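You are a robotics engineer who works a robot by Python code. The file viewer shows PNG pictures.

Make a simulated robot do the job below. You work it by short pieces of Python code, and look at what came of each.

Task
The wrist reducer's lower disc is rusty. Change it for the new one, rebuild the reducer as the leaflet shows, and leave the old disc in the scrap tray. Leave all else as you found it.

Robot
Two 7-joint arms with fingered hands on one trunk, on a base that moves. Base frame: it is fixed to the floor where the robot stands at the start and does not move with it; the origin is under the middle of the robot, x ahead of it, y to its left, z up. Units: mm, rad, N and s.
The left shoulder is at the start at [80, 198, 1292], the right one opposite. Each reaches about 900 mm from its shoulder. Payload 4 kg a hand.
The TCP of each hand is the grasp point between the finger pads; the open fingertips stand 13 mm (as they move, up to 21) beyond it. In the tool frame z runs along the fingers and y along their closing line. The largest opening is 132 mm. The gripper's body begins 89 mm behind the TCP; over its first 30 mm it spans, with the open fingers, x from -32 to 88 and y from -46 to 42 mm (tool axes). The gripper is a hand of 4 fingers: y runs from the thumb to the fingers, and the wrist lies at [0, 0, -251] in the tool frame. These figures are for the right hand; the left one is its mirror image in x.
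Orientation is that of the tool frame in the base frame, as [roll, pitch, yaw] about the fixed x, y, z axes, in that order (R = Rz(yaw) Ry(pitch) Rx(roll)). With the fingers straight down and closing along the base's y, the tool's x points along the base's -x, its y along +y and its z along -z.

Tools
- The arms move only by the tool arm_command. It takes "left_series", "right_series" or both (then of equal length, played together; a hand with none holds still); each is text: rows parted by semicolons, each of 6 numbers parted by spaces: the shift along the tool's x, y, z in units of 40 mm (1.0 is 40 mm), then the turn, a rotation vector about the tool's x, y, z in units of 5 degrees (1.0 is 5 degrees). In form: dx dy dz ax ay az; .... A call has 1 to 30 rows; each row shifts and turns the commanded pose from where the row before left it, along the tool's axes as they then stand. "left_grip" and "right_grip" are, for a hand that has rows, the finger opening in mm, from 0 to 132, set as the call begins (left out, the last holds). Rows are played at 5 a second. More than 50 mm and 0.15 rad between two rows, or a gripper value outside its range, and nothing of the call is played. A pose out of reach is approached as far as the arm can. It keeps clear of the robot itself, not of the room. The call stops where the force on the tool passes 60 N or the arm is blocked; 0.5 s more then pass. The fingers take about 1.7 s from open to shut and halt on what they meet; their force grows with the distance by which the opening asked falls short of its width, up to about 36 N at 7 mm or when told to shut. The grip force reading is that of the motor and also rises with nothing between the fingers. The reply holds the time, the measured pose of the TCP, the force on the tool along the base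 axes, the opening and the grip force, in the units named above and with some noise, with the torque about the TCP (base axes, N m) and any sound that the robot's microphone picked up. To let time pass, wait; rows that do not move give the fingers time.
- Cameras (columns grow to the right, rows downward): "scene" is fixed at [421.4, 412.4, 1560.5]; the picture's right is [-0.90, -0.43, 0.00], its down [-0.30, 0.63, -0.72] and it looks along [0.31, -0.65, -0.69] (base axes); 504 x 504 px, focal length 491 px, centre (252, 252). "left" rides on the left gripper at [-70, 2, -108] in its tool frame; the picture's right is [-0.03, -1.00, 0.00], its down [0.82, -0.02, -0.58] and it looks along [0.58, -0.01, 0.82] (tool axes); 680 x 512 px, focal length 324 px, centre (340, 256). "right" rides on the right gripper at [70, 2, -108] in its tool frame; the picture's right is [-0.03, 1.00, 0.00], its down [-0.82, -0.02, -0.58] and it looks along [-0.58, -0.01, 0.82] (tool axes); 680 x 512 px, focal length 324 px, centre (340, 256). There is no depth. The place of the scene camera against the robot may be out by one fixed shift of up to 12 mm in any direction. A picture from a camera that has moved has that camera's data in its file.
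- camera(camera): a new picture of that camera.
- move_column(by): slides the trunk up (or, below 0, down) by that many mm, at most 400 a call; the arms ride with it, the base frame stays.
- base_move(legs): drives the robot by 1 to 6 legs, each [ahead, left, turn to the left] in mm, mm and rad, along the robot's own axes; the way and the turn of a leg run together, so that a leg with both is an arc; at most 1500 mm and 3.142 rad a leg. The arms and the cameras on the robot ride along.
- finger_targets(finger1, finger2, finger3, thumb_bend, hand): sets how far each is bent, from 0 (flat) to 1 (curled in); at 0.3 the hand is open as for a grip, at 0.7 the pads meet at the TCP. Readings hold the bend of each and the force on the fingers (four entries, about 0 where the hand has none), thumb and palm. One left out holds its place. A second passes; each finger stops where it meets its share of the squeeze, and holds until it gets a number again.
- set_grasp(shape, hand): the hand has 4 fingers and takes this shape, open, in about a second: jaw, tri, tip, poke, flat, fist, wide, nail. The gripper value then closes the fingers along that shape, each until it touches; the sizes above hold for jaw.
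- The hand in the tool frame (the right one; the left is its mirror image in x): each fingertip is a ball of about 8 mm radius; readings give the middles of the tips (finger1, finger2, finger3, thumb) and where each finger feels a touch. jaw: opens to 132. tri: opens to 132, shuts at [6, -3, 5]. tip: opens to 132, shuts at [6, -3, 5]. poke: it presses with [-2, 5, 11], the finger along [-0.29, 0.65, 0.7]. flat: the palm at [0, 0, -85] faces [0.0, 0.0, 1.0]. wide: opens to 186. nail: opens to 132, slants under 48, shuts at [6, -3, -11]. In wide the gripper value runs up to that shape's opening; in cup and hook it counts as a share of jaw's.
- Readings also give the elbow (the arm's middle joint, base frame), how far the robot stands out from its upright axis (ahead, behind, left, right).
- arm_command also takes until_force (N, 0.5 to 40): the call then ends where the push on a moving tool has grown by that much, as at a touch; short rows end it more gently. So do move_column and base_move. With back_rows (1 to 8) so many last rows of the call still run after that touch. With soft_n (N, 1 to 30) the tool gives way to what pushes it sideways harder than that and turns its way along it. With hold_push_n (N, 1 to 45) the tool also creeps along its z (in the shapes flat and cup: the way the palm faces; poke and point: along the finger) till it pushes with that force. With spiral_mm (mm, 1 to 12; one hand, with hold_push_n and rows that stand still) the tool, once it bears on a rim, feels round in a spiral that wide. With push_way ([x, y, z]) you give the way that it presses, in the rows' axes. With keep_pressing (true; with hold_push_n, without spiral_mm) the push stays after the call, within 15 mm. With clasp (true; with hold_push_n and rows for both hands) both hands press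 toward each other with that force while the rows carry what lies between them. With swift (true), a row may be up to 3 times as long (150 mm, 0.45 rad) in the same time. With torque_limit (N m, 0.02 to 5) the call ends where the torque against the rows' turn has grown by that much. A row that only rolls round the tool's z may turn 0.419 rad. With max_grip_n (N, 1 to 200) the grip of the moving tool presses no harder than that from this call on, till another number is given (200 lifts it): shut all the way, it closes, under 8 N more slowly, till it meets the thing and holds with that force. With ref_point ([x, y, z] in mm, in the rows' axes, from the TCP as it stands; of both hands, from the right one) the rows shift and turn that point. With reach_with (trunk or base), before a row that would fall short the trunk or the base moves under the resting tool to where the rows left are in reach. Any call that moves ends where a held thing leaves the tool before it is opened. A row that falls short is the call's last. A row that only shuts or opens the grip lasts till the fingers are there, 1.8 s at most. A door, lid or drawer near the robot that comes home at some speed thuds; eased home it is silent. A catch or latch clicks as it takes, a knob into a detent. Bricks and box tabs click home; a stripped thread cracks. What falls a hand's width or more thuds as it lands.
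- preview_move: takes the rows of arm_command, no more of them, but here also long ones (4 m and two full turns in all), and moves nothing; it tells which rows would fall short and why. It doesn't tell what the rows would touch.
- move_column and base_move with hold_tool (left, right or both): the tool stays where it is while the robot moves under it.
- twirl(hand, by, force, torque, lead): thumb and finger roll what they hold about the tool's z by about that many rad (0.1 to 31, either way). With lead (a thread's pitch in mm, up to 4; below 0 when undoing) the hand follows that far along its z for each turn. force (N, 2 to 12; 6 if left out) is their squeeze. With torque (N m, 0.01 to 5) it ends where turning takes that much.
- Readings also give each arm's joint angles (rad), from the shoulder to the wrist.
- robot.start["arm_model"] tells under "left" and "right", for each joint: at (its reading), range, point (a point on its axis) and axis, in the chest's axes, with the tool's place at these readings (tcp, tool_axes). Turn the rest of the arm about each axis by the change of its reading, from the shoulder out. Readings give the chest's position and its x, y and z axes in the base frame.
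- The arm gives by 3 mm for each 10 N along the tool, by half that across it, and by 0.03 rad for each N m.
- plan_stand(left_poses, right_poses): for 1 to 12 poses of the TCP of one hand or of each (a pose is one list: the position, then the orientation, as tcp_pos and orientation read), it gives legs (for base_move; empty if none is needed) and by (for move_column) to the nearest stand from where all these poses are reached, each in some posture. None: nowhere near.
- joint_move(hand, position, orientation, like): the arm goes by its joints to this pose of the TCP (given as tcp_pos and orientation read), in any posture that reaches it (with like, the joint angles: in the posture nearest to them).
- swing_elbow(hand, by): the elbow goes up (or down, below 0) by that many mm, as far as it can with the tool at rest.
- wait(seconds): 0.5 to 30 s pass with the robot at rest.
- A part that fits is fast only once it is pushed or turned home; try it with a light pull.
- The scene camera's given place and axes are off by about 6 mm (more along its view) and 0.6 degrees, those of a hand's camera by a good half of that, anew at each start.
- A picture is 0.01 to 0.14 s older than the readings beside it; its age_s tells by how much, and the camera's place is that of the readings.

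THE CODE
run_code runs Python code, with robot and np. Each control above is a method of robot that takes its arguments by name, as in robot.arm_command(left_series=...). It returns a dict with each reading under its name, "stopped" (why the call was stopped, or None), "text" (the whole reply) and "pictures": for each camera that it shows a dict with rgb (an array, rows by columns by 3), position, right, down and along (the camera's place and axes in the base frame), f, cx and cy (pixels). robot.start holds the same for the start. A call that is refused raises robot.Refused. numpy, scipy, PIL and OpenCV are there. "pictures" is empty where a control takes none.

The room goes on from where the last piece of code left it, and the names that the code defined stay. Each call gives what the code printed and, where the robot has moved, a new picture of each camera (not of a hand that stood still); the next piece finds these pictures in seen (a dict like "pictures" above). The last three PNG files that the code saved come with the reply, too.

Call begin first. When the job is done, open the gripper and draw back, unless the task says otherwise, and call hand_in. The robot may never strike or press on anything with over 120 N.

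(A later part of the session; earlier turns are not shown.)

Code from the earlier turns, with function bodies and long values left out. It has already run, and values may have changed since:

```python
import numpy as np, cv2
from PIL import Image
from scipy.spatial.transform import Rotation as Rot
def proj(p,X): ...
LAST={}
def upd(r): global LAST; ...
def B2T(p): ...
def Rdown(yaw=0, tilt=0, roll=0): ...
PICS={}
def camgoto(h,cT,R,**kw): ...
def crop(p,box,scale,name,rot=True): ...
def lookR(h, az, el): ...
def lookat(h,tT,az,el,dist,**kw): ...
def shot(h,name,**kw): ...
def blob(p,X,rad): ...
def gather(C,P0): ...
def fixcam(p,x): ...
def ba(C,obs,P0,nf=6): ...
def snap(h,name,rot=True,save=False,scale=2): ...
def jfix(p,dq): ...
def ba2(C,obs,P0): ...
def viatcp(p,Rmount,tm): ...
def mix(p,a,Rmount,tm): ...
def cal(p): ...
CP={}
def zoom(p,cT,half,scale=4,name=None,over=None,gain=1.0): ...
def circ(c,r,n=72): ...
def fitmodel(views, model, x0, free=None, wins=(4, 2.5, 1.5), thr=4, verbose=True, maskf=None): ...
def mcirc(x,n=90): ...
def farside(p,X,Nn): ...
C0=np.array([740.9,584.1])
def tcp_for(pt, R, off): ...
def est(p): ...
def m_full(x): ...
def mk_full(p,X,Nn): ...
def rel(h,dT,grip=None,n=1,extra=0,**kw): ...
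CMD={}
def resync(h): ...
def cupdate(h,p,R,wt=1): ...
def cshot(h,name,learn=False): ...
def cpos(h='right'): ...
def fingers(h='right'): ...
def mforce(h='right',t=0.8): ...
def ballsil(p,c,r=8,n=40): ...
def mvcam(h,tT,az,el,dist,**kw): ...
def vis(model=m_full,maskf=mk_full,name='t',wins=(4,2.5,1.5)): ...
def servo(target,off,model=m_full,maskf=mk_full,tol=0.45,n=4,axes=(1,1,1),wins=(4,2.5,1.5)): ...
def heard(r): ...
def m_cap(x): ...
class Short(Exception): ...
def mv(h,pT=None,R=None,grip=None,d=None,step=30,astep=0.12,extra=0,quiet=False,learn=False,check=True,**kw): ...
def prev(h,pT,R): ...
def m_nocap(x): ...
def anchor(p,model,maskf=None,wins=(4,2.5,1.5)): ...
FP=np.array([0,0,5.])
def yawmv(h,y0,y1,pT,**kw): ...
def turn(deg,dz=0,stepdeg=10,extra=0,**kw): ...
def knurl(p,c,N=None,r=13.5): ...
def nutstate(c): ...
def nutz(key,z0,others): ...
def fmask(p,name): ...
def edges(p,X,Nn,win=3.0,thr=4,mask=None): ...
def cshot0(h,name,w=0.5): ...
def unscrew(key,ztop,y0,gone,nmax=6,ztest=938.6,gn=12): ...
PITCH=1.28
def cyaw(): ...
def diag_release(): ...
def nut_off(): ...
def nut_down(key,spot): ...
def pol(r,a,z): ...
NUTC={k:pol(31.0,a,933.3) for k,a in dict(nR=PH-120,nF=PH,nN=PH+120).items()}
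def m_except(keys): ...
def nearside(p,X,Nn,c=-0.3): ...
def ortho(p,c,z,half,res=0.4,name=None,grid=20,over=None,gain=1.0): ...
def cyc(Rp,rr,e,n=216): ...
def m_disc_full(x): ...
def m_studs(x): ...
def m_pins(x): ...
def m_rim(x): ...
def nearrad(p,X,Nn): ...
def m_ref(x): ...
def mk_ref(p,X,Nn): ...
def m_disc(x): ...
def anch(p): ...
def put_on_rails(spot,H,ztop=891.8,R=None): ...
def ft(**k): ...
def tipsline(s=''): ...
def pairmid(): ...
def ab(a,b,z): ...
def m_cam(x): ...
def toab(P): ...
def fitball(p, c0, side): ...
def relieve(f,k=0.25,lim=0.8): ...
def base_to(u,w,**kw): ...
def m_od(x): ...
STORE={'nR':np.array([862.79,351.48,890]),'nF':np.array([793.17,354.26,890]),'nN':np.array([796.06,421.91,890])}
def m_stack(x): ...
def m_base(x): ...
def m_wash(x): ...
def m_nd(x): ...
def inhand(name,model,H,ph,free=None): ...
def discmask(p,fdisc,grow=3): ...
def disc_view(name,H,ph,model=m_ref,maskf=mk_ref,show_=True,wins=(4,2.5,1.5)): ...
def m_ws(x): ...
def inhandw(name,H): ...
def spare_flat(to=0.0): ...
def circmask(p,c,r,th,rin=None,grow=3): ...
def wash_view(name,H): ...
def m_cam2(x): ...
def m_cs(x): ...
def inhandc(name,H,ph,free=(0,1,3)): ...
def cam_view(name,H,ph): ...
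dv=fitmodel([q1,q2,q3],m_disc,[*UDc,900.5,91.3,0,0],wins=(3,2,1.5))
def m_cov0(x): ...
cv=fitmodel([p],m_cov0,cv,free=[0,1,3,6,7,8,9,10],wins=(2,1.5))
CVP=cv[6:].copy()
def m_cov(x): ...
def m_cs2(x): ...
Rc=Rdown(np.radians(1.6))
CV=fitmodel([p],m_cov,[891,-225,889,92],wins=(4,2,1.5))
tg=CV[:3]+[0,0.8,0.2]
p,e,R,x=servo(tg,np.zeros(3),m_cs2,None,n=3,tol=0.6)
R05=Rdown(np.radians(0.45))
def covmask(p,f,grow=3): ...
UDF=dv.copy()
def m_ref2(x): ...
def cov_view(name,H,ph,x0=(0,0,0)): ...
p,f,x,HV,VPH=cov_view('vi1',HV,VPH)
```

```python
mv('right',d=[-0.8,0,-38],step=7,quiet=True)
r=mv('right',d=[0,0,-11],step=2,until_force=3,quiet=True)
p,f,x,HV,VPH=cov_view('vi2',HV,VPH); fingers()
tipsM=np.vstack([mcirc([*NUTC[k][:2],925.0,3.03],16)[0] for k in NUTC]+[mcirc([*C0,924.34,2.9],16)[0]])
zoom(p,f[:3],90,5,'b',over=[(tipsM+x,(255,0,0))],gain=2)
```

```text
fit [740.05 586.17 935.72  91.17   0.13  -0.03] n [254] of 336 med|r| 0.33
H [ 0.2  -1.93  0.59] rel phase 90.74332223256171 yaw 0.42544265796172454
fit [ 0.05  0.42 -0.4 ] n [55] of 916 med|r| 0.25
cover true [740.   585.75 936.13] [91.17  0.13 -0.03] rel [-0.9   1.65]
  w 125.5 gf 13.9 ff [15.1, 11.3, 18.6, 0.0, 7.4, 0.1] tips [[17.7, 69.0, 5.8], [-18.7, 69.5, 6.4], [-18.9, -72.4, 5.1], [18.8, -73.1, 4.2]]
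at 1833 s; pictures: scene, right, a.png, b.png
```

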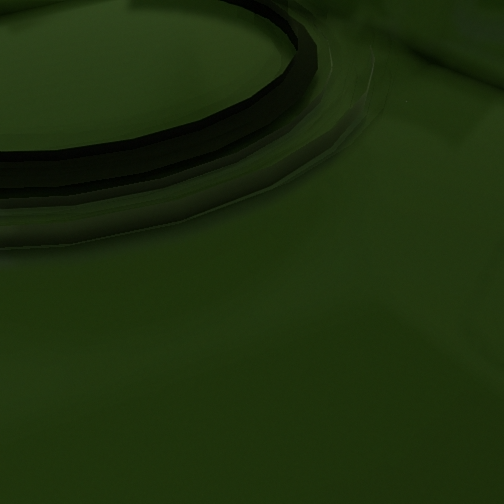

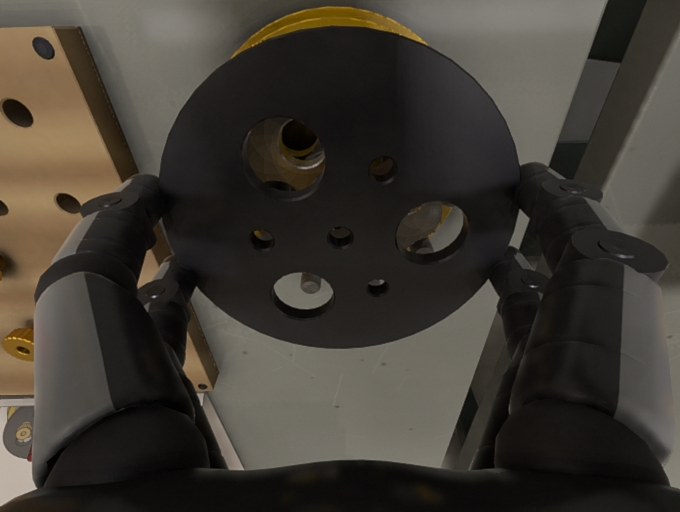

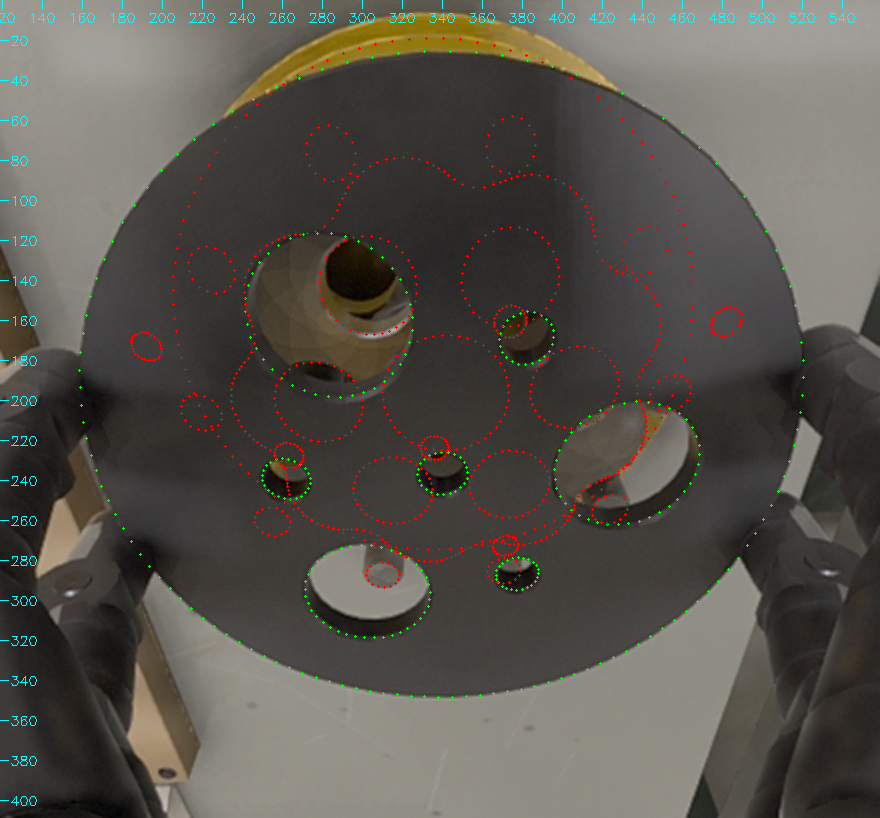

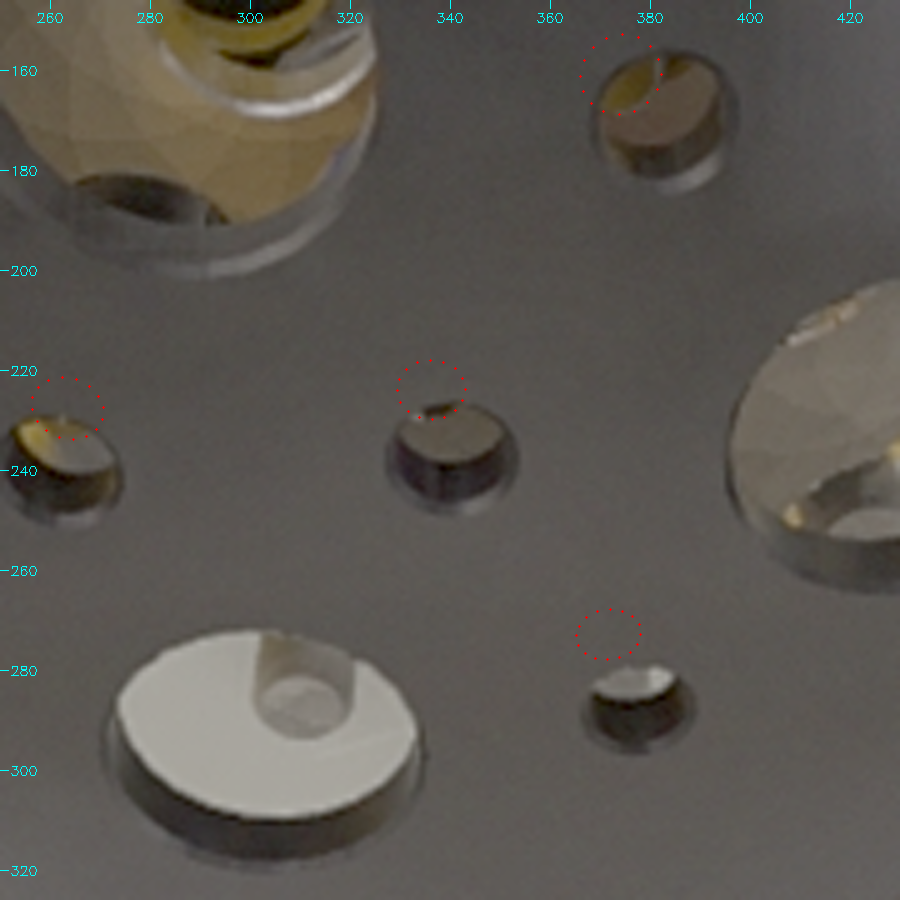

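```python
mv('right',d=[0.8,-1.5,-1],quiet=True)
for i in range(2):
    p,f,x,HV,VPH=cov_view('vi3',HV,VPH)
    err=C0-(f[:2]-x[:2])
    if np.abs(err).max()<0.55: break
    mv('right',d=[err[0]*.7,err[1]*.7,0],quiet=True)
r=mv('right',d=[0,0,-12],step=1.0,until_force=3.5)
print(mforce(t=0.5)); fingers()
p,f,x,HV,VPH=cov_view('vi4',HV,VPH)
```

```text
fit [741.42 584.96 936.37  91.13   0.11  -0.08] n [253] of 336 med|r| 0.35
H [ 0.2  -1.91  0.62] rel phase 90.71045861177953 yaw 0.4227639442832185
fit [0.29 0.45 0.7 ] n [57] of 916 med|r| 0.27
cover true [741.13 584.52 935.67] [91.13  0.11 -0.08] rel [0.23 0.42]
right T=[741.65 584.8  923.4 ] yaw=0.4 zax=[-0.0, 0.003, -1.0] F=[ 0.1  0.4 -2.3] M=[-0.02  0.01 -0.03] w=125.5 gf=14.0 stop=None
[-0.12 -0.12 -2.78]
  w 125.5 gf 13.5 ff [15.1, 11.4, 18.7, 0.0, 7.4, 0.1] tips [[17.7, 69.0, 5.8], [-18.7, 69.5, 6.4], [-18.9, -72.4, 5.1], [18.8, -73.1, 4.2]]
fit [741.83 583.16 923.68  91.27   0.09   0.05] n [240] of 336 med|r| 0.37
H [ 0.18 -1.96  0.51] rel phase 90.8058500627328 yaw 0.46508708527790077
fit [ 1.05 -0.46 -0.1 ] n [49] of 916 med|r| 0.31
cover true [740.78 583.63 923.79] [91.27  0.09  0.05] rel [-0.12 -0.47]
at 1838 s; pictures: scene, right, a.png
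```

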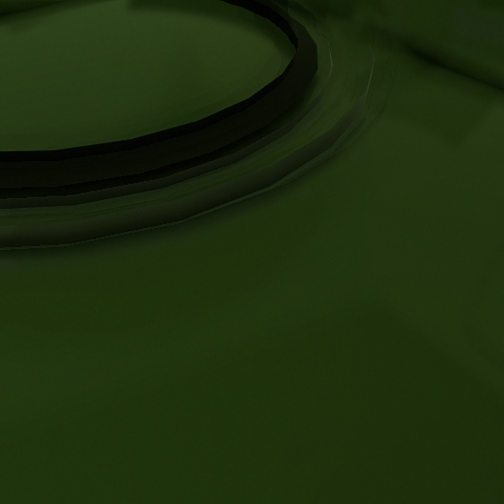

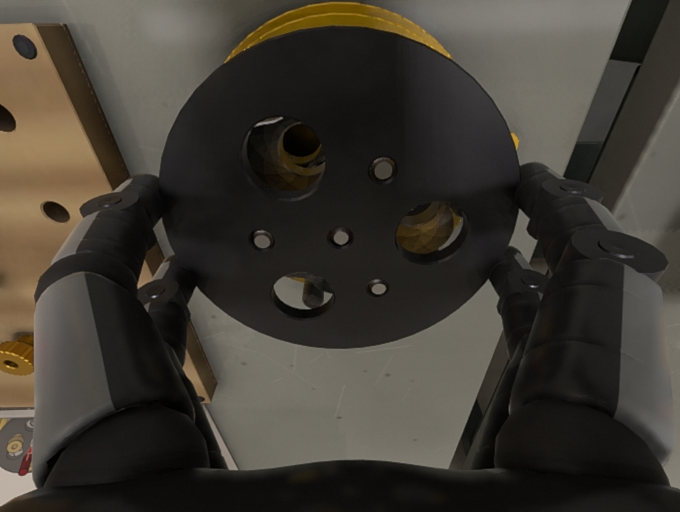

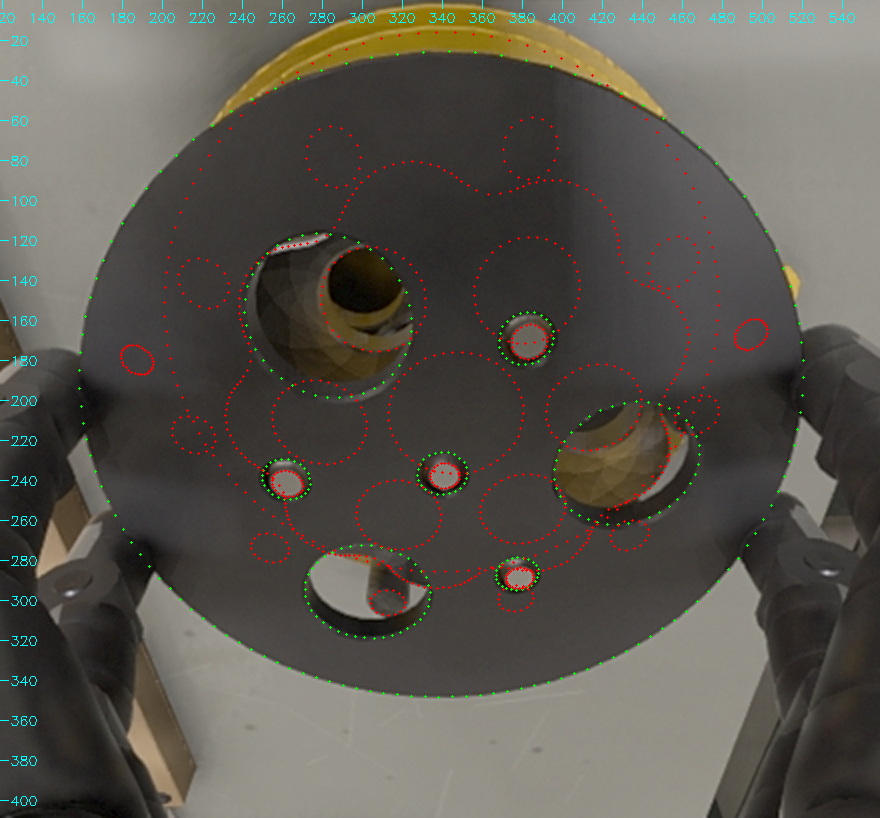

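```python
r=mv('right',d=[0,0.2,-13],step=1.0,until_force=3.5)
for i in range(5):
    F=mforce(t=0.5);print(F,cpos())
    if F[2]>-0.5: break
    mv('right',d=[0,0,-0.6],quiet=True)
p,f,x,HV,VPH=cov_view('vi5',HV,VPH)
assert f[2]-x[2]<914.8
mv('right',d=[0,0,0],grip=150,extra=7,quiet=True); fingers()
r=mv('right',d=[0,0,35],step=4,until_force=4,quiet=True)
BARE=['nF','nN','nR']
p1,e,R,x=vis(m_except(BARE),mk_full,'vv1')
x=fitmodel([p1],lambda x:(lambda A,N:(A[120:],N[120:]))(*m_except(BARE)(x)),x,wins=(3,1.5))
f=fitmodel([p1],m_cov,[*(C0+x[:2]),913.4+x[2],91.3,0,0]);print(f[:3]-x)
zoom(p1,f[:3],170,2,'a',over=[(m_cov(f)[0],(0,255,0))],gain=1.5)
```

```text
STOP: stopped in row 14 (right hand): the force on the tool changed by as much as was asked; the commanded pose now 
right T=[742.32 586.66 913.1 ] yaw=0.5 zax=[-0.002, 0.001, -1.0] F=[ 0.9  0.4 -0.8] M=[ 0.02 -0.01 -0.02] w=125.7 gf=14.0 stop=None
[ 0.92  0.   -0.53] [741.94 586.43 913.58]
[ 1.12 -0.21 -1.26] [741.94 586.43 912.98]
[ 1.43 -0.36  1.61] [741.94 586.43 912.38]
fit [741.92 584.71 913.34  91.88  -0.04   0.19] n [222] of 336 med|r| 0.31
H [ 0.01 -1.7   0.1 ] rel phase 91.35051472416583 yaw 0.530968245590401
fit [0.54 0.13 0.61] n [50] of 916 med|r| 0.34
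cover true [741.38 584.57 912.73] [91.88 -0.04  0.19] rel [0.48 0.47]
  w 149.9 gf 0.1 ff [0.0, 0.0, 0.1, 0.0, 0.0, 0.0] tips [[18.3, 82.1, 0.5], [-18.0, 82.3, -0.4], [-18.6, -83.2, -0.5], [17.8, -83.0, 0.4]]
fit [ 0.42  0.23 -0.25] n [79] of 92 med|r| 0.18
fit [740.87 584.67 913.15  91.84  -0.07   0.42] n [258] of 336 med|r| 0.26
[740.45 584.44 913.4 ]
at 1851 s; pictures: scene, right, a.png
```

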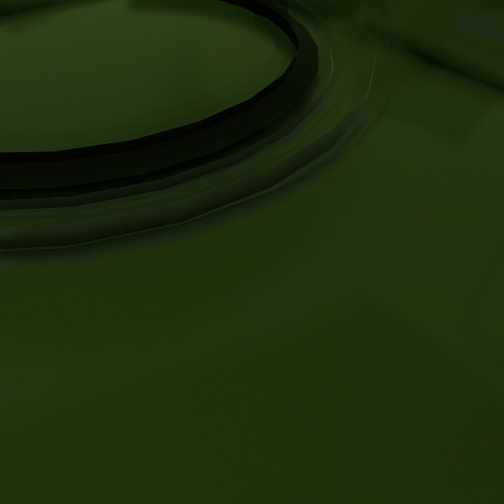

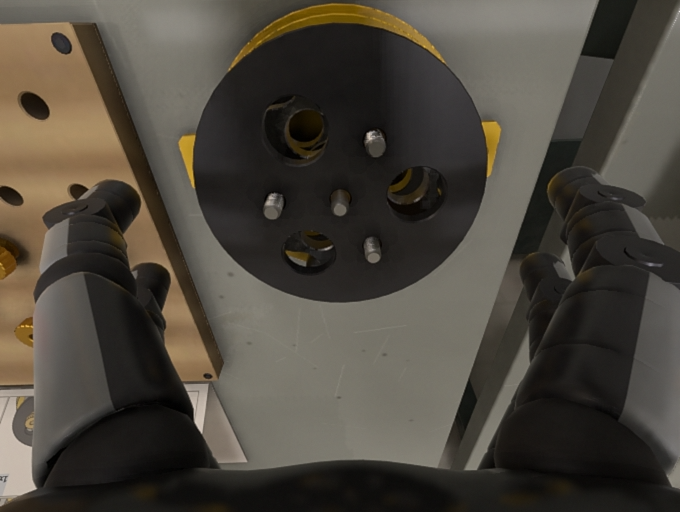

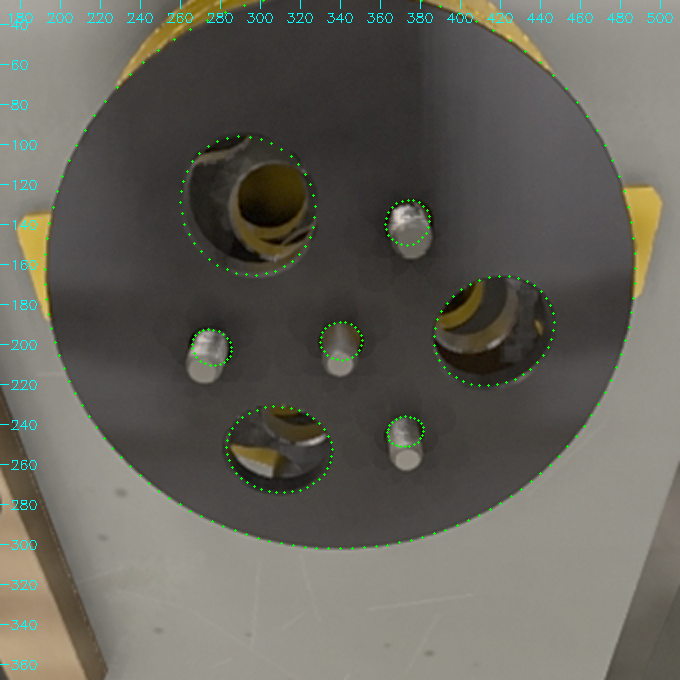

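```python
mv('right',d=[0,0,25],step=10,quiet=True)
upd(robot.set_grasp(shape='jaw',hand='right'))
print(STORE,PITCH,NUTC)
R0_=Rdown(0)
def m_nut(x):
    X,N=mcirc([*x[:3],4.38],30);return X,N
def pick_nut(key,gn=12):
    s=STORE[key]
    yawmv('right',cyaw(),0,[s[0],s[1],975],step=20,astep=0.12,grip=22,max_grip_n=gn)
    mv('right',[s[0],s[1],913],R0_,step=12,quiet=True)
    p=cshot('right',key+'_p0',True)
    f=fitmodel([p],mcirc,[s[0],s[1],890.3,4.38],free=[0,1],wins=(6,3,1.5))
    e,R=est(PICS[key+'_p0']);cur=e+R@FP;d=np.array([f[0],f[1],886.0])-cur;print('d',d)
    mv('right',d=[d[0],d[1],-4],quiet=True)
    r=mv('right',d=[0,0,d[2]+4],step=3,until_force=3,quiet=True)
    p=cshot('right',key+'_p1',True)
    f=fitmodel([p],mcirc,[f[0],f[1],890.3,4.38],free=[0,1],wins=(4,3,1.5))
    e,R=est(PICS[key+'_p1']);cur=e+R@FP;d=np.array([f[0],f[1],886.0])-cur;print('d',d)
    if np.abs(d).max()>0.7: mv('right',d=d*0.8,quiet=True)
    zoom(p,f[:3],90,4,'b',over=[(mcirc(f,30)[0],(0,255,0))])
    return r
pick_nut('nF'); fingers()
```

```text
{'nR': array([862.79, 351.48, 890.  ]), 'nF': array([793.17, 354.26, 890.  ]), 'nN': array([796.06, 421.91, 890.  ])} 1.28 {'nR': array([741.6 , 553.11, 933.3 ]), 'nF': array([767.39, 600.21, 933.3 ]), 'nN': array([713.71, 598.99, 933.3 ])}
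fit [792.96 355.24 890.3    4.38] n [90] of 90 med|r| 0.16
d [ -0.61   1.51 -21.88]
fit [792.15 355.36 890.3    4.38] n [87] of 90 med|r| 0.26
d [ 1.17  0.52 -0.87]
  w 23.0 gf 0.0 ff [0.1, 0.1, 0.0, 0.1, 0.0, 0.1] tips [[18.3, 19.0, 5.1], [-17.8, 19.3, 5.0], [-18.0, -19.6, 4.8], [18.7, -19.6, 4.7]]
at 1861 s; pictures: scene, right, b.png
```

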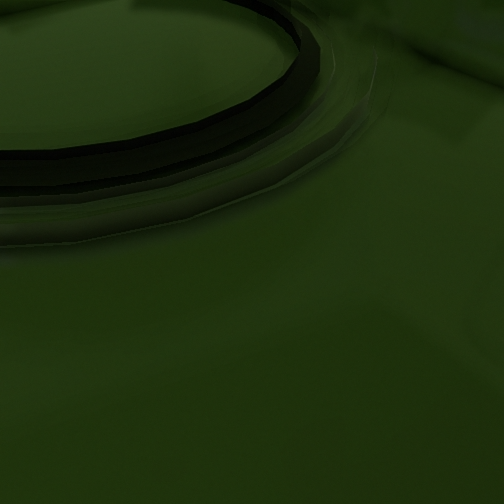

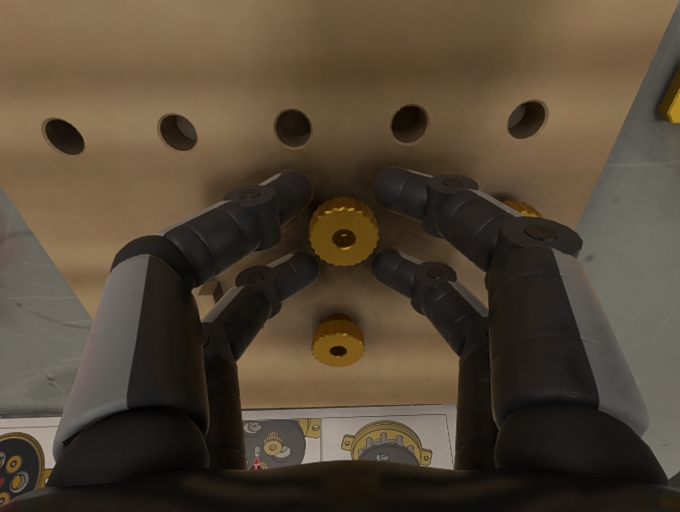

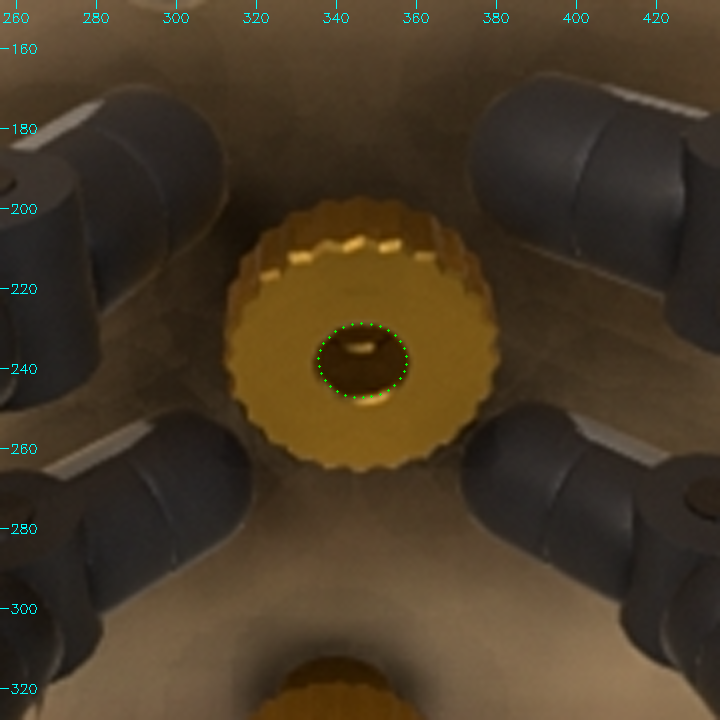

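```python
def inhandn(name,H):
    p=cshot('right',name,True);e,R=est(PICS[name])
    f=fitmodel([p],mcirc,[*(e+R@H),4.38],free=[0,1],wins=(4,2.5,1.5),verbose=False)
    Hn=R.T@(f[:3]-e);print('H',Hn)
    return p,f,Hn
def grab_nut(key):
    mv('right',grip=0,extra=4,max_grip_n=12,quiet=True); fingers(); print(mforce(t=0.5))
    p,f,H=inhandn(key+'_p2',np.array([0,0,0.7]))
    mv('right',d=[0,0,10],step=2.5,quiet=True); fingers()
    p2,f2,H=inhandn(key+'_p3',H)
    Image.fromarray(np.hstack([zoom(q,g[:3],70,4,over=[(mcirc(g,30)[0],(0,255,0))]) for q,g in((p,f),(p2,f2))])).save('a.png')
    return H
HN=grab_nut('nF')
```

```text
w 0.0 gf 12.4 ff [0.0, 0.1, 0.0, 0.0, 0.1, 0.1] tips [[17.9, 6.2, 3.8], [-17.8, 5.8, 4.6], [-18.0, -5.0, 4.5], [19.4, -4.8, 4.5]]
[-0.09  0.5   0.04]
H [-1.47 -1.77  0.7 ]
  w 0.0 gf 11.8 ff [0.0, 0.0, 19.5, 0.0, 0.1, 0.0] tips [[17.9, 4.1, 2.8], [-17.4, 5.6, 5.6], [-18.0, -5.0, 4.5], [19.7, -1.6, 2.1]]
H [-1.38 -1.87  0.7 ]
at 1866 s; pictures: scene, right, a.png
```

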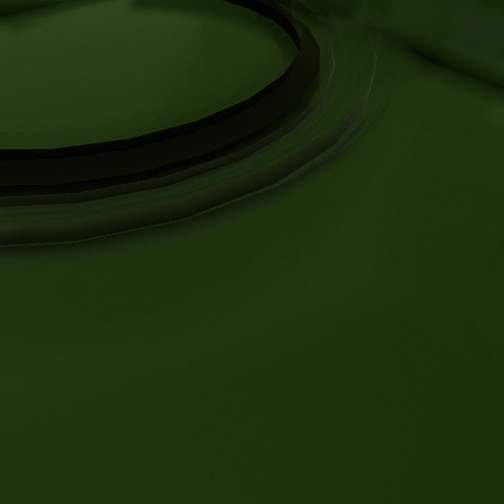

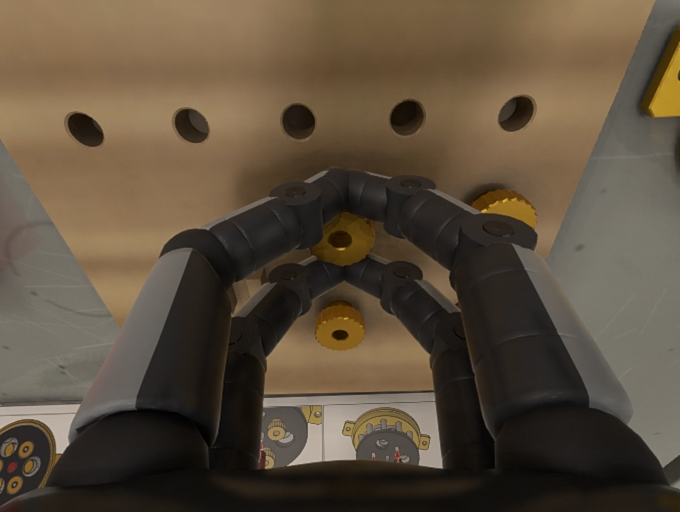

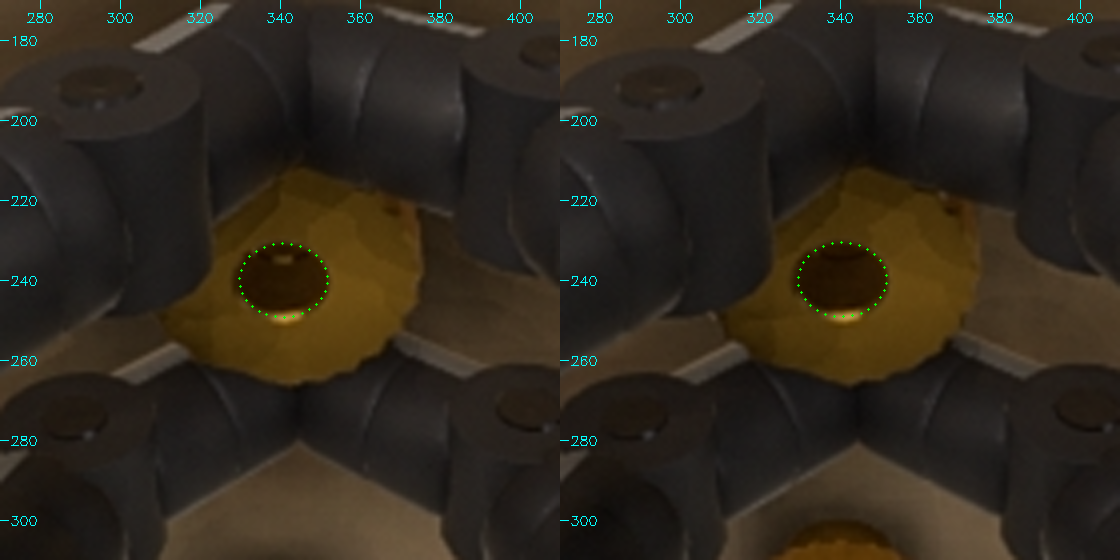

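```python
Y1={'nF':121.3,'nN':61.1,'nR':181.1}
def m_cover_anchor(keys):
    # cover rim + shaft tip + seated nuts / bare studs, without the nut being worked on
    def m(x):
        parts=[mcirc([*C0,913.4,67.9],120),mcirc([*C0,924.34,2.9],20)]+[mcirc([*c,4.38],30) for k,c in NUTC.items() if k not in keys and k not in BARE]+[mcirc([*NUTC[k][:2],925.0,3.03],24) for k in BARE]
        parts[0]=mcirc([C0[0]-0.4,C0[1]+0.3,913.4,67.9],120)
        return np.vstack([a for a,b in parts])+x[:3],np.vstack([b for a,b in parts])
    return m
def nut_view(key,H,name=None):
    p,f,Hn=inhandn(name or key+'_v',H)
    q=dict(p);q['fm']=(p['fm']>0).astype(np.uint8)|circmask(p,f[:3],14,12)
    m=m_cover_anchor([key]);x=fitmodel([q],m,[0,0,0],maskf=mk_full)
    print('nut true',f[:3]-x,'rel',f[:2]-x[:2]-NUTC[key][:2])
    zoom(p,f[:3],200,2,'a',over=[(mcirc(f,30)[0],(0,255,0)),(m(x)[0],(255,0,0))],gain=1.5)
    return p,f,x,Hn,NUTC[key][:2]-(f[:2]-x[:2])
def carry_nut(key,H):
    mv('right',d=[0,0,70],step=8,quiet=True)
    Rk=Rdown(np.radians(Y1[key]))
    yawmv('right',0,Y1[key],tcp_for([*NUTC[key][:2],968],Rk,H),step=12,astep=0.1)
    mv('right',tcp_for([*NUTC[key][:2],950],Rk,H),Rk,step=5); fingers()
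carry_nut('nF',HN)
p,f,x,HN,err=nut_view('nF',HN)
pl=cshot('left','nF_l'); zoom(pl,[*NUTC['nF'][:2],935],50,8,'b',gain=1.5)
```

```text
right T=[766.36 596.65 948.3 ] yaw=121.0 zax=[0.002, -0.004, -1.0] F=[ 0.3  0.  -1. ] M=[ 0.01 -0.    0.01] w=0.0 gf=12.0 stop=None
  w 0.0 gf 12.0 ff [0.0, 0.0, 19.8, 0.0, 0.1, 0.1] tips [[17.5, 4.9, 3.0], [-17.4, 5.6, 5.6], [-18.0, -5.0, 4.5], [19.7, -1.6, 2.1]]
H [-0.72 -2.18  0.7 ]
fit [-0.    0.24  0.14] n [65] of 212 med|r| 0.19
nut true [767.71 598.01 948.9 ] rel [ 0.32 -2.2 ]
at 1876 s; pictures: scene, right, a.png, b.png
```

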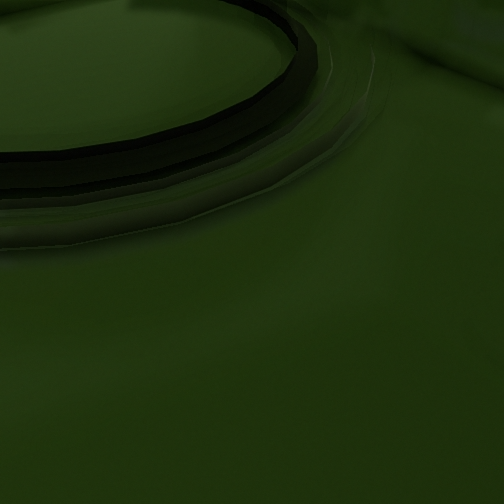

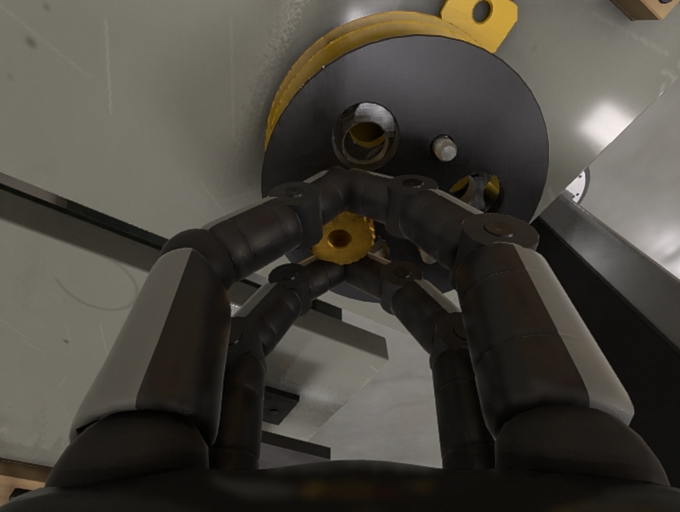

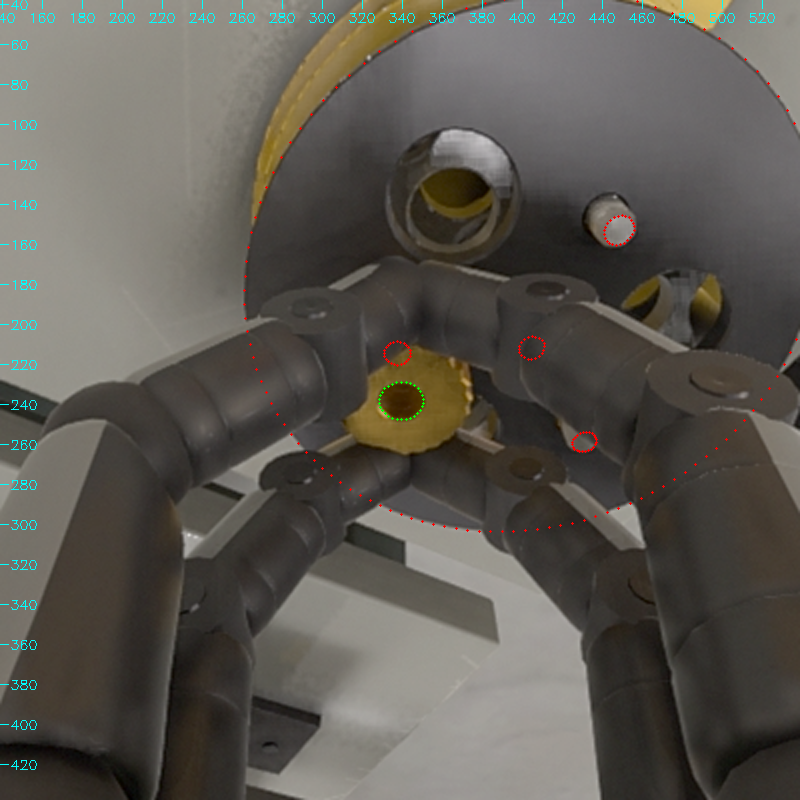

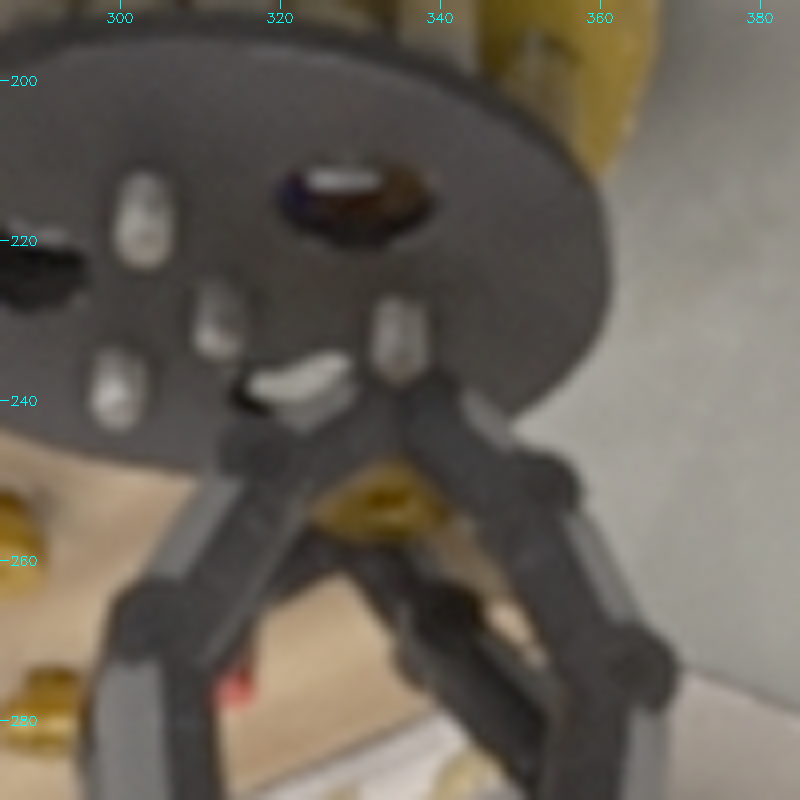

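```python
Image.fromarray(np.hstack([zoom(CP[n],est(PICS[n])[0],48,7,gain=1.6) for n in('nF_p1','nF_p3')])).save('a.png')
zoom(CP['nF_v'],est(PICS['nF_v'])[0],48,9,'b',gain=1.6)
print([k for k in CP if k.startswith('n')])
```

```text
['nut_in', 'nN_st0', 'nN_st1', 'nR_st0', 'nR_st1', 'nF_st0', 'nF_st1', 'new_0_88', 'new_0_52', 'new_50_50', 'new_-50_50', 'nd1', 'nd2', 'nd3', 'nd4', 'nF_p0', 'nF_p1', 'nF_p2', 'nF_p3', 'nF_v', 'nF_l']
at 1876 s; pictures: a.png, b.png
```

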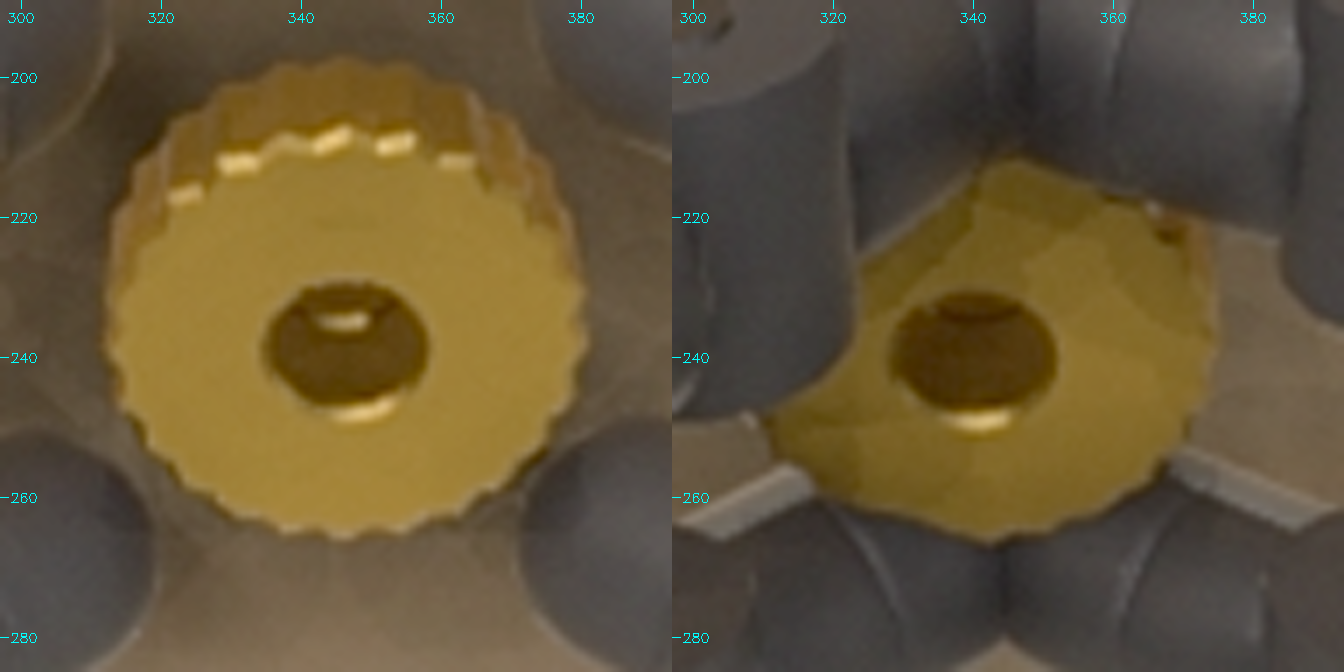

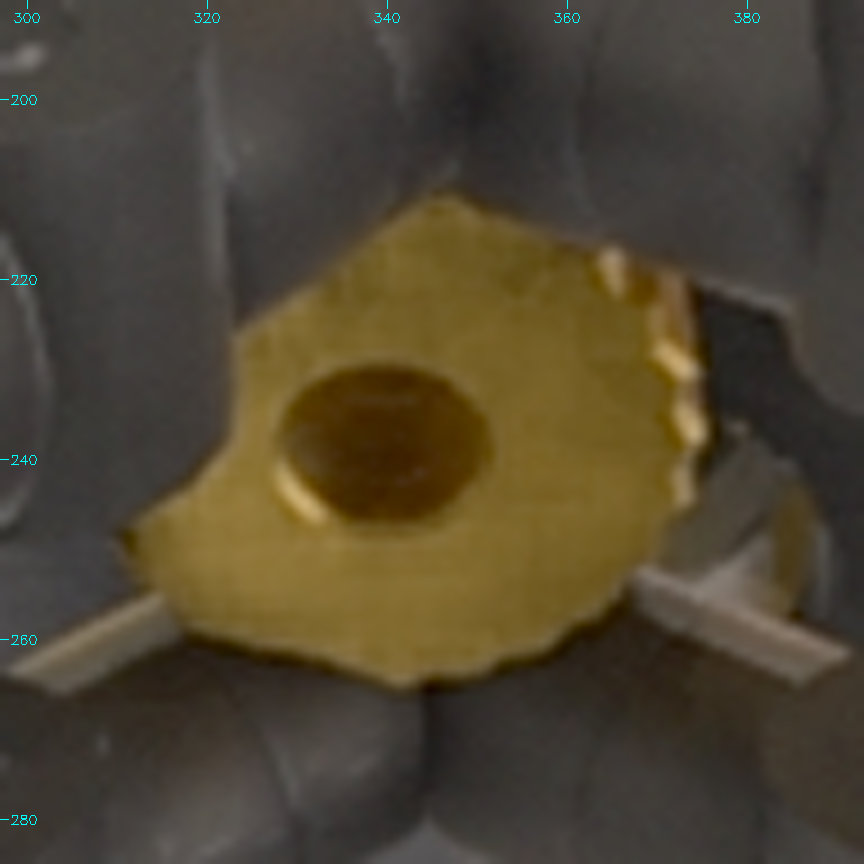

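```python
mv('right',d=[err[0],err[1]*0.9,-1],quiet=True)
p,f,x,HN,err=nut_view('nF',HN)
if np.abs(err).max()>0.5: mv('right',d=[err[0]*.7,err[1]*.7,0],quiet=True)
r=mv('right',d=[0,0,-12],step=0.7,until_force=2.5)
print(mforce(t=0.5)); fingers()
p,f,x,HN,err=nut_view('nF',HN)
```

```text
H [-0.8 -2.1  0.7]
fit [ 0.05 -0.34  0.61] n [68] of 212 med|r| 0.17
nut true [766.85 600.87 948.1 ] rel [-0.54  0.67]
  STOP: stopped in row 10 (right hand): the force on the tool changed by as much as was asked; the commanded pose now 
right T=[765.55 598.59 942.6 ] yaw=121.0 zax=[0.003, -0.003, -1.0] F=[-1.3  2.7 -1.3] M=[0.02 0.01 0.  ] w=0.0 gf=11.8 stop=None
[-0.91  2.52 -1.38]
  w 0.0 gf 11.9 ff [0.1, 0.0, 20.5, 0.0, 0.1, 0.0] tips [[18.3, 4.8, 4.1], [-17.4, 5.6, 5.6], [-18.0, -5.0, 4.5], [19.7, -1.6, 2.1]]
H [-0.58 -2.05  0.7 ]
fit [-0.26 -0.71 -0.41] n [71] of 212 med|r| 0.17
nut true [767.17 600.89 942.05] rel [-0.22  0.69]
at 1882 s; pictures: scene, right, a.png
```

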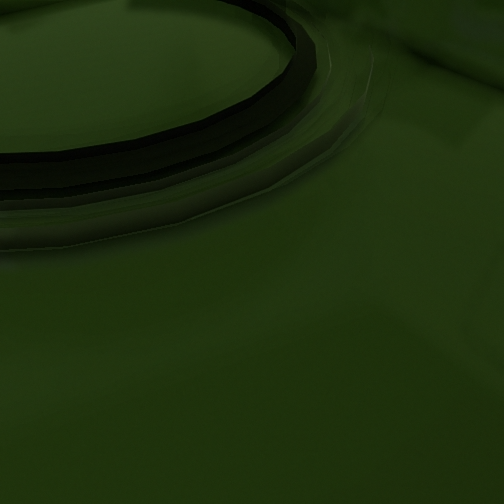

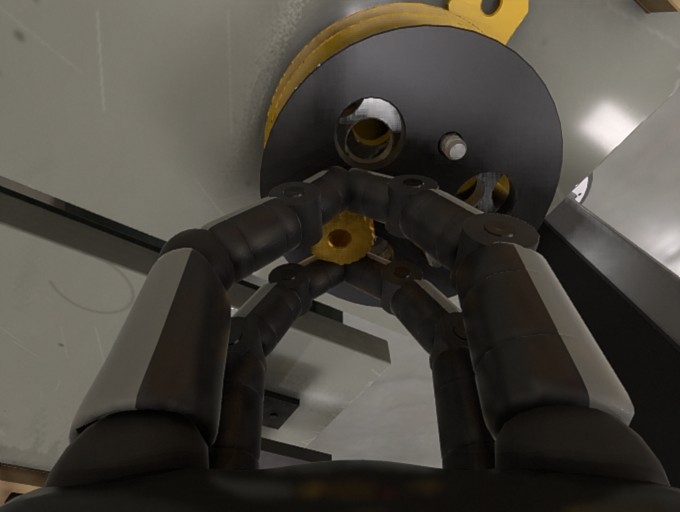

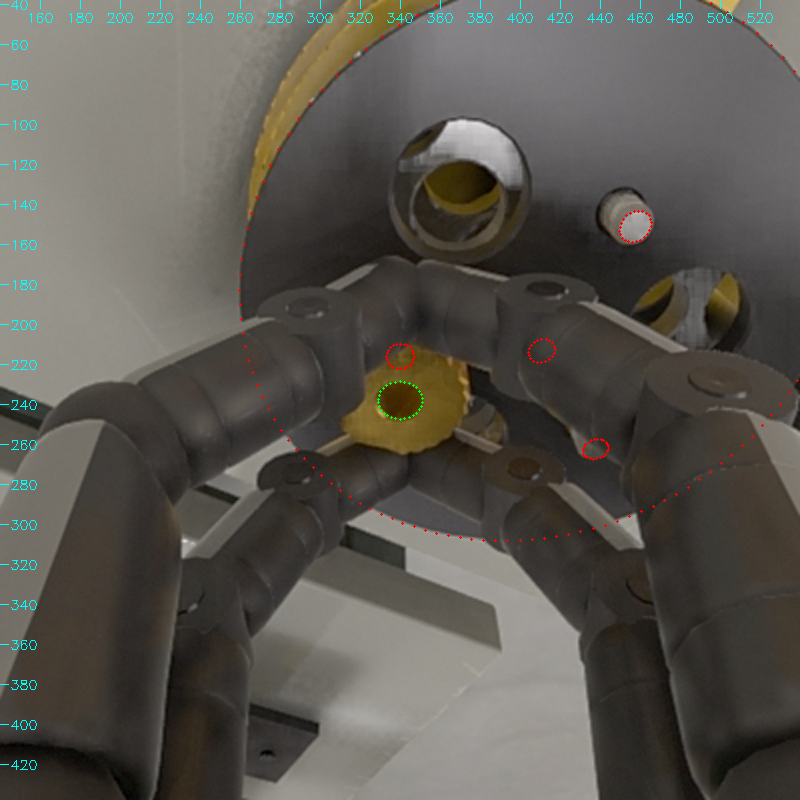

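```python
def settle(F,n=12,dz=0.6,fz=1.2,k=0.3):
    for i in range(n):
        lat=np.hypot(F[0],F[1])
        mv('right',d=[np.clip(F[0]*k,-.8,.8),np.clip(F[1]*k,-.8,.8),-dz if lat<1.5 else 0],quiet=True); F=mforce(t=0.5); print(' ',F,cpos())
        if F[2]>fz: break
    return F
F=settle(np.array([-0.9,2.5,-1.4]))
p,f,x,HN,err=nut_view('nF',HN); fingers()
```

```text
[ 0.16  0.52 -0.59] [765.17 599.38 942.32]
  [-0.02  0.38  0.  ] [765.22 599.54 941.72]
  [ 0.29  0.21 -0.84] [765.21 599.65 941.12]
  [-0.38  0.84 -0.45] [765.3  599.71 940.52]
  [ 0.48  0.61 -0.36] [765.18 599.97 939.92]
  [-0.8   0.77 -0.81] [765.33 600.15 939.32]
  [ 0.07  0.14 -0.91] [765.09 600.38 938.72]
  [ 0.52 -1.95 -0.44] [765.11 600.43 938.12]
  [ 0.89 -0.86 -0.95] [765.27 599.84 938.12]
  [-0.05 -0.88 -0.05] [765.53 599.58 937.52]
  [-2.33 -0.2   0.81] [765.52 599.32 936.92]
  [-0.06 -0.22  1.44] [764.82 599.26 936.92]
H [-0.19 -2.11  0.7 ]
fit [0.08 0.17 0.36] n [71] of 212 med|r| 0.22
nut true [767.2  600.45 937.82] rel [-0.19  0.25]
  w 0.0 gf 12.1 ff [0.0, 0.0, 20.4, 0.1, 0.0, 0.1] tips [[18.3, 4.8, 4.1], [-17.4, 5.6, 5.6], [-18.3, -4.8, 5.2], [19.7, -1.6, 2.1]]
at 1894 s; pictures: scene, right, a.png
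```

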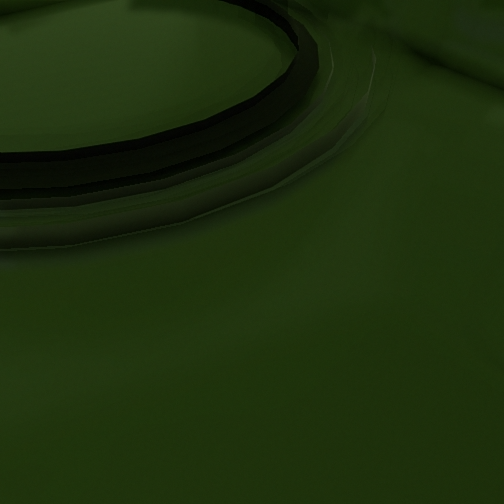

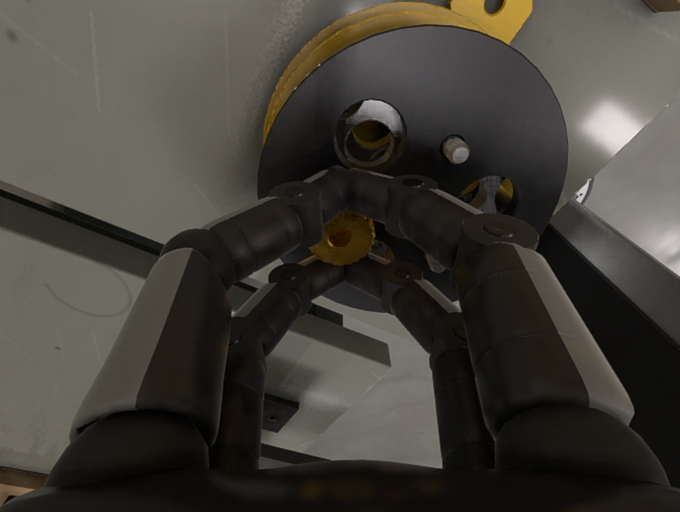

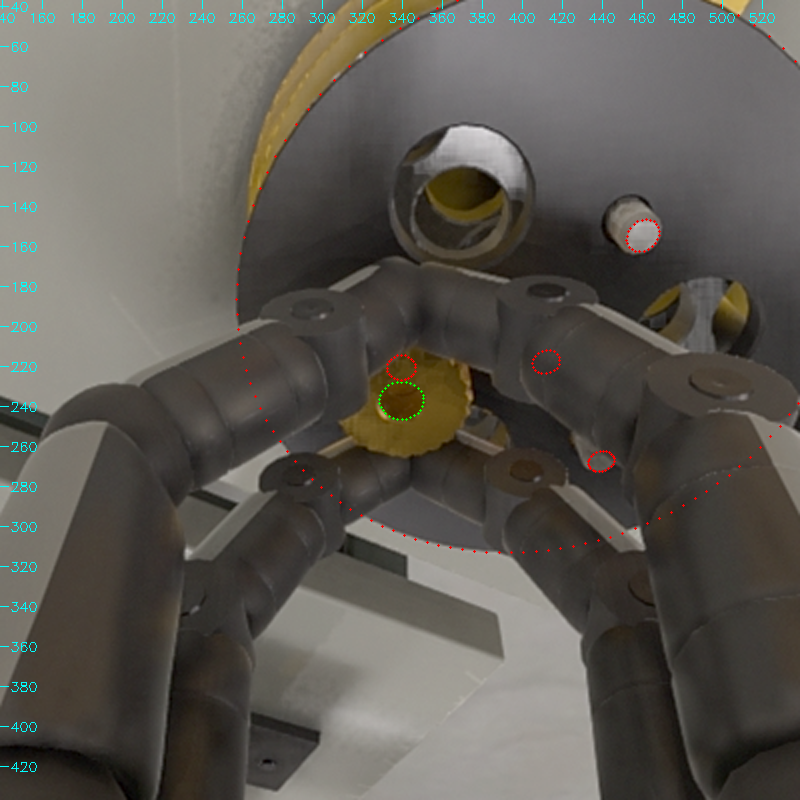

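```python
def stroke(deg,H=np.zeros(3),dz=None,chunk=45,stepdeg=7.5,tl=None,verbose=True,k=0.15):
    # clockwise from above by deg about tool point H
    n=int(np.ceil(deg/chunk));out=[]
    dz=-PITCH*deg/360 if dz is None else dz
    F=np.zeros(3)
    for i in range(n):
        p0,R0,_=CMD['right'];c=B2T(p0+R0@H)+[F[0]*k,F[1]*k,dz/n]
        R=Rot.from_euler('z',np.radians(-deg/n)).as_matrix()@R0
        kw={'torque_limit':tl} if tl else {}
        r=mv('right',tcp_for(c,R,H),R,astep=np.radians(stepdeg)*1.001,quiet=True,check=False,**kw)
        F=B2T(r['right_ft_force']);F[:2]=np.where(np.abs(F[:2])>1.5,np.clip(F[:2],-5,5),0)
        if verbose: print('   yaw %.0f'%cyaw(),'F',B2T(r['right_ft_force']),'Mz',r['right_moment'][2])
        out.append(r['right_moment'][2])
        if r['stopped']: break
    return r,out
r,out=stroke(180,np.array([-0.3,-2.1,0]),tl=0.25)
print(mforce(t=0.5))
for i in range(2):
    mv('right',d=[0,0,1.0],quiet=True);print(mforce(t=0.5))
p,f,x,HN,err=nut_view('nF',HN); fingers()
```

```text
yaw 76 F [1.46 1.13 1.3 ] Mz 0.04
   yaw 31 F [ 2.77 -0.24  2.6 ] Mz 0.01
   yaw -14 F [-0.22 -1.65  2.5 ] Mz 0.03
   yaw -59 F [ 0.09 -1.84 -0.6 ] Mz 0.02
[ 0.16 -2.12 -0.25]
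[ 1.05 -0.64 -2.95]
[ 0.03 -1.52 -3.45]
H [-0.03 -2.57  0.7 ]
fit [ 0.59 -0.81 -0.64] n [69] of 212 med|r| 0.21
nut true [767.33 600.37 937.95] rel [-0.06  0.16]
  w 0.0 gf 12.1 ff [0.0, 0.0, 20.9, 0.1, 0.0, 0.0] tips [[18.3, 4.8, 4.1], [-17.4, 5.6, 5.6], [-18.0, -6.4, 6.1], [20.4, -3.3, 3.1]]
at 1904 s; pictures: scene, right, a.png
```

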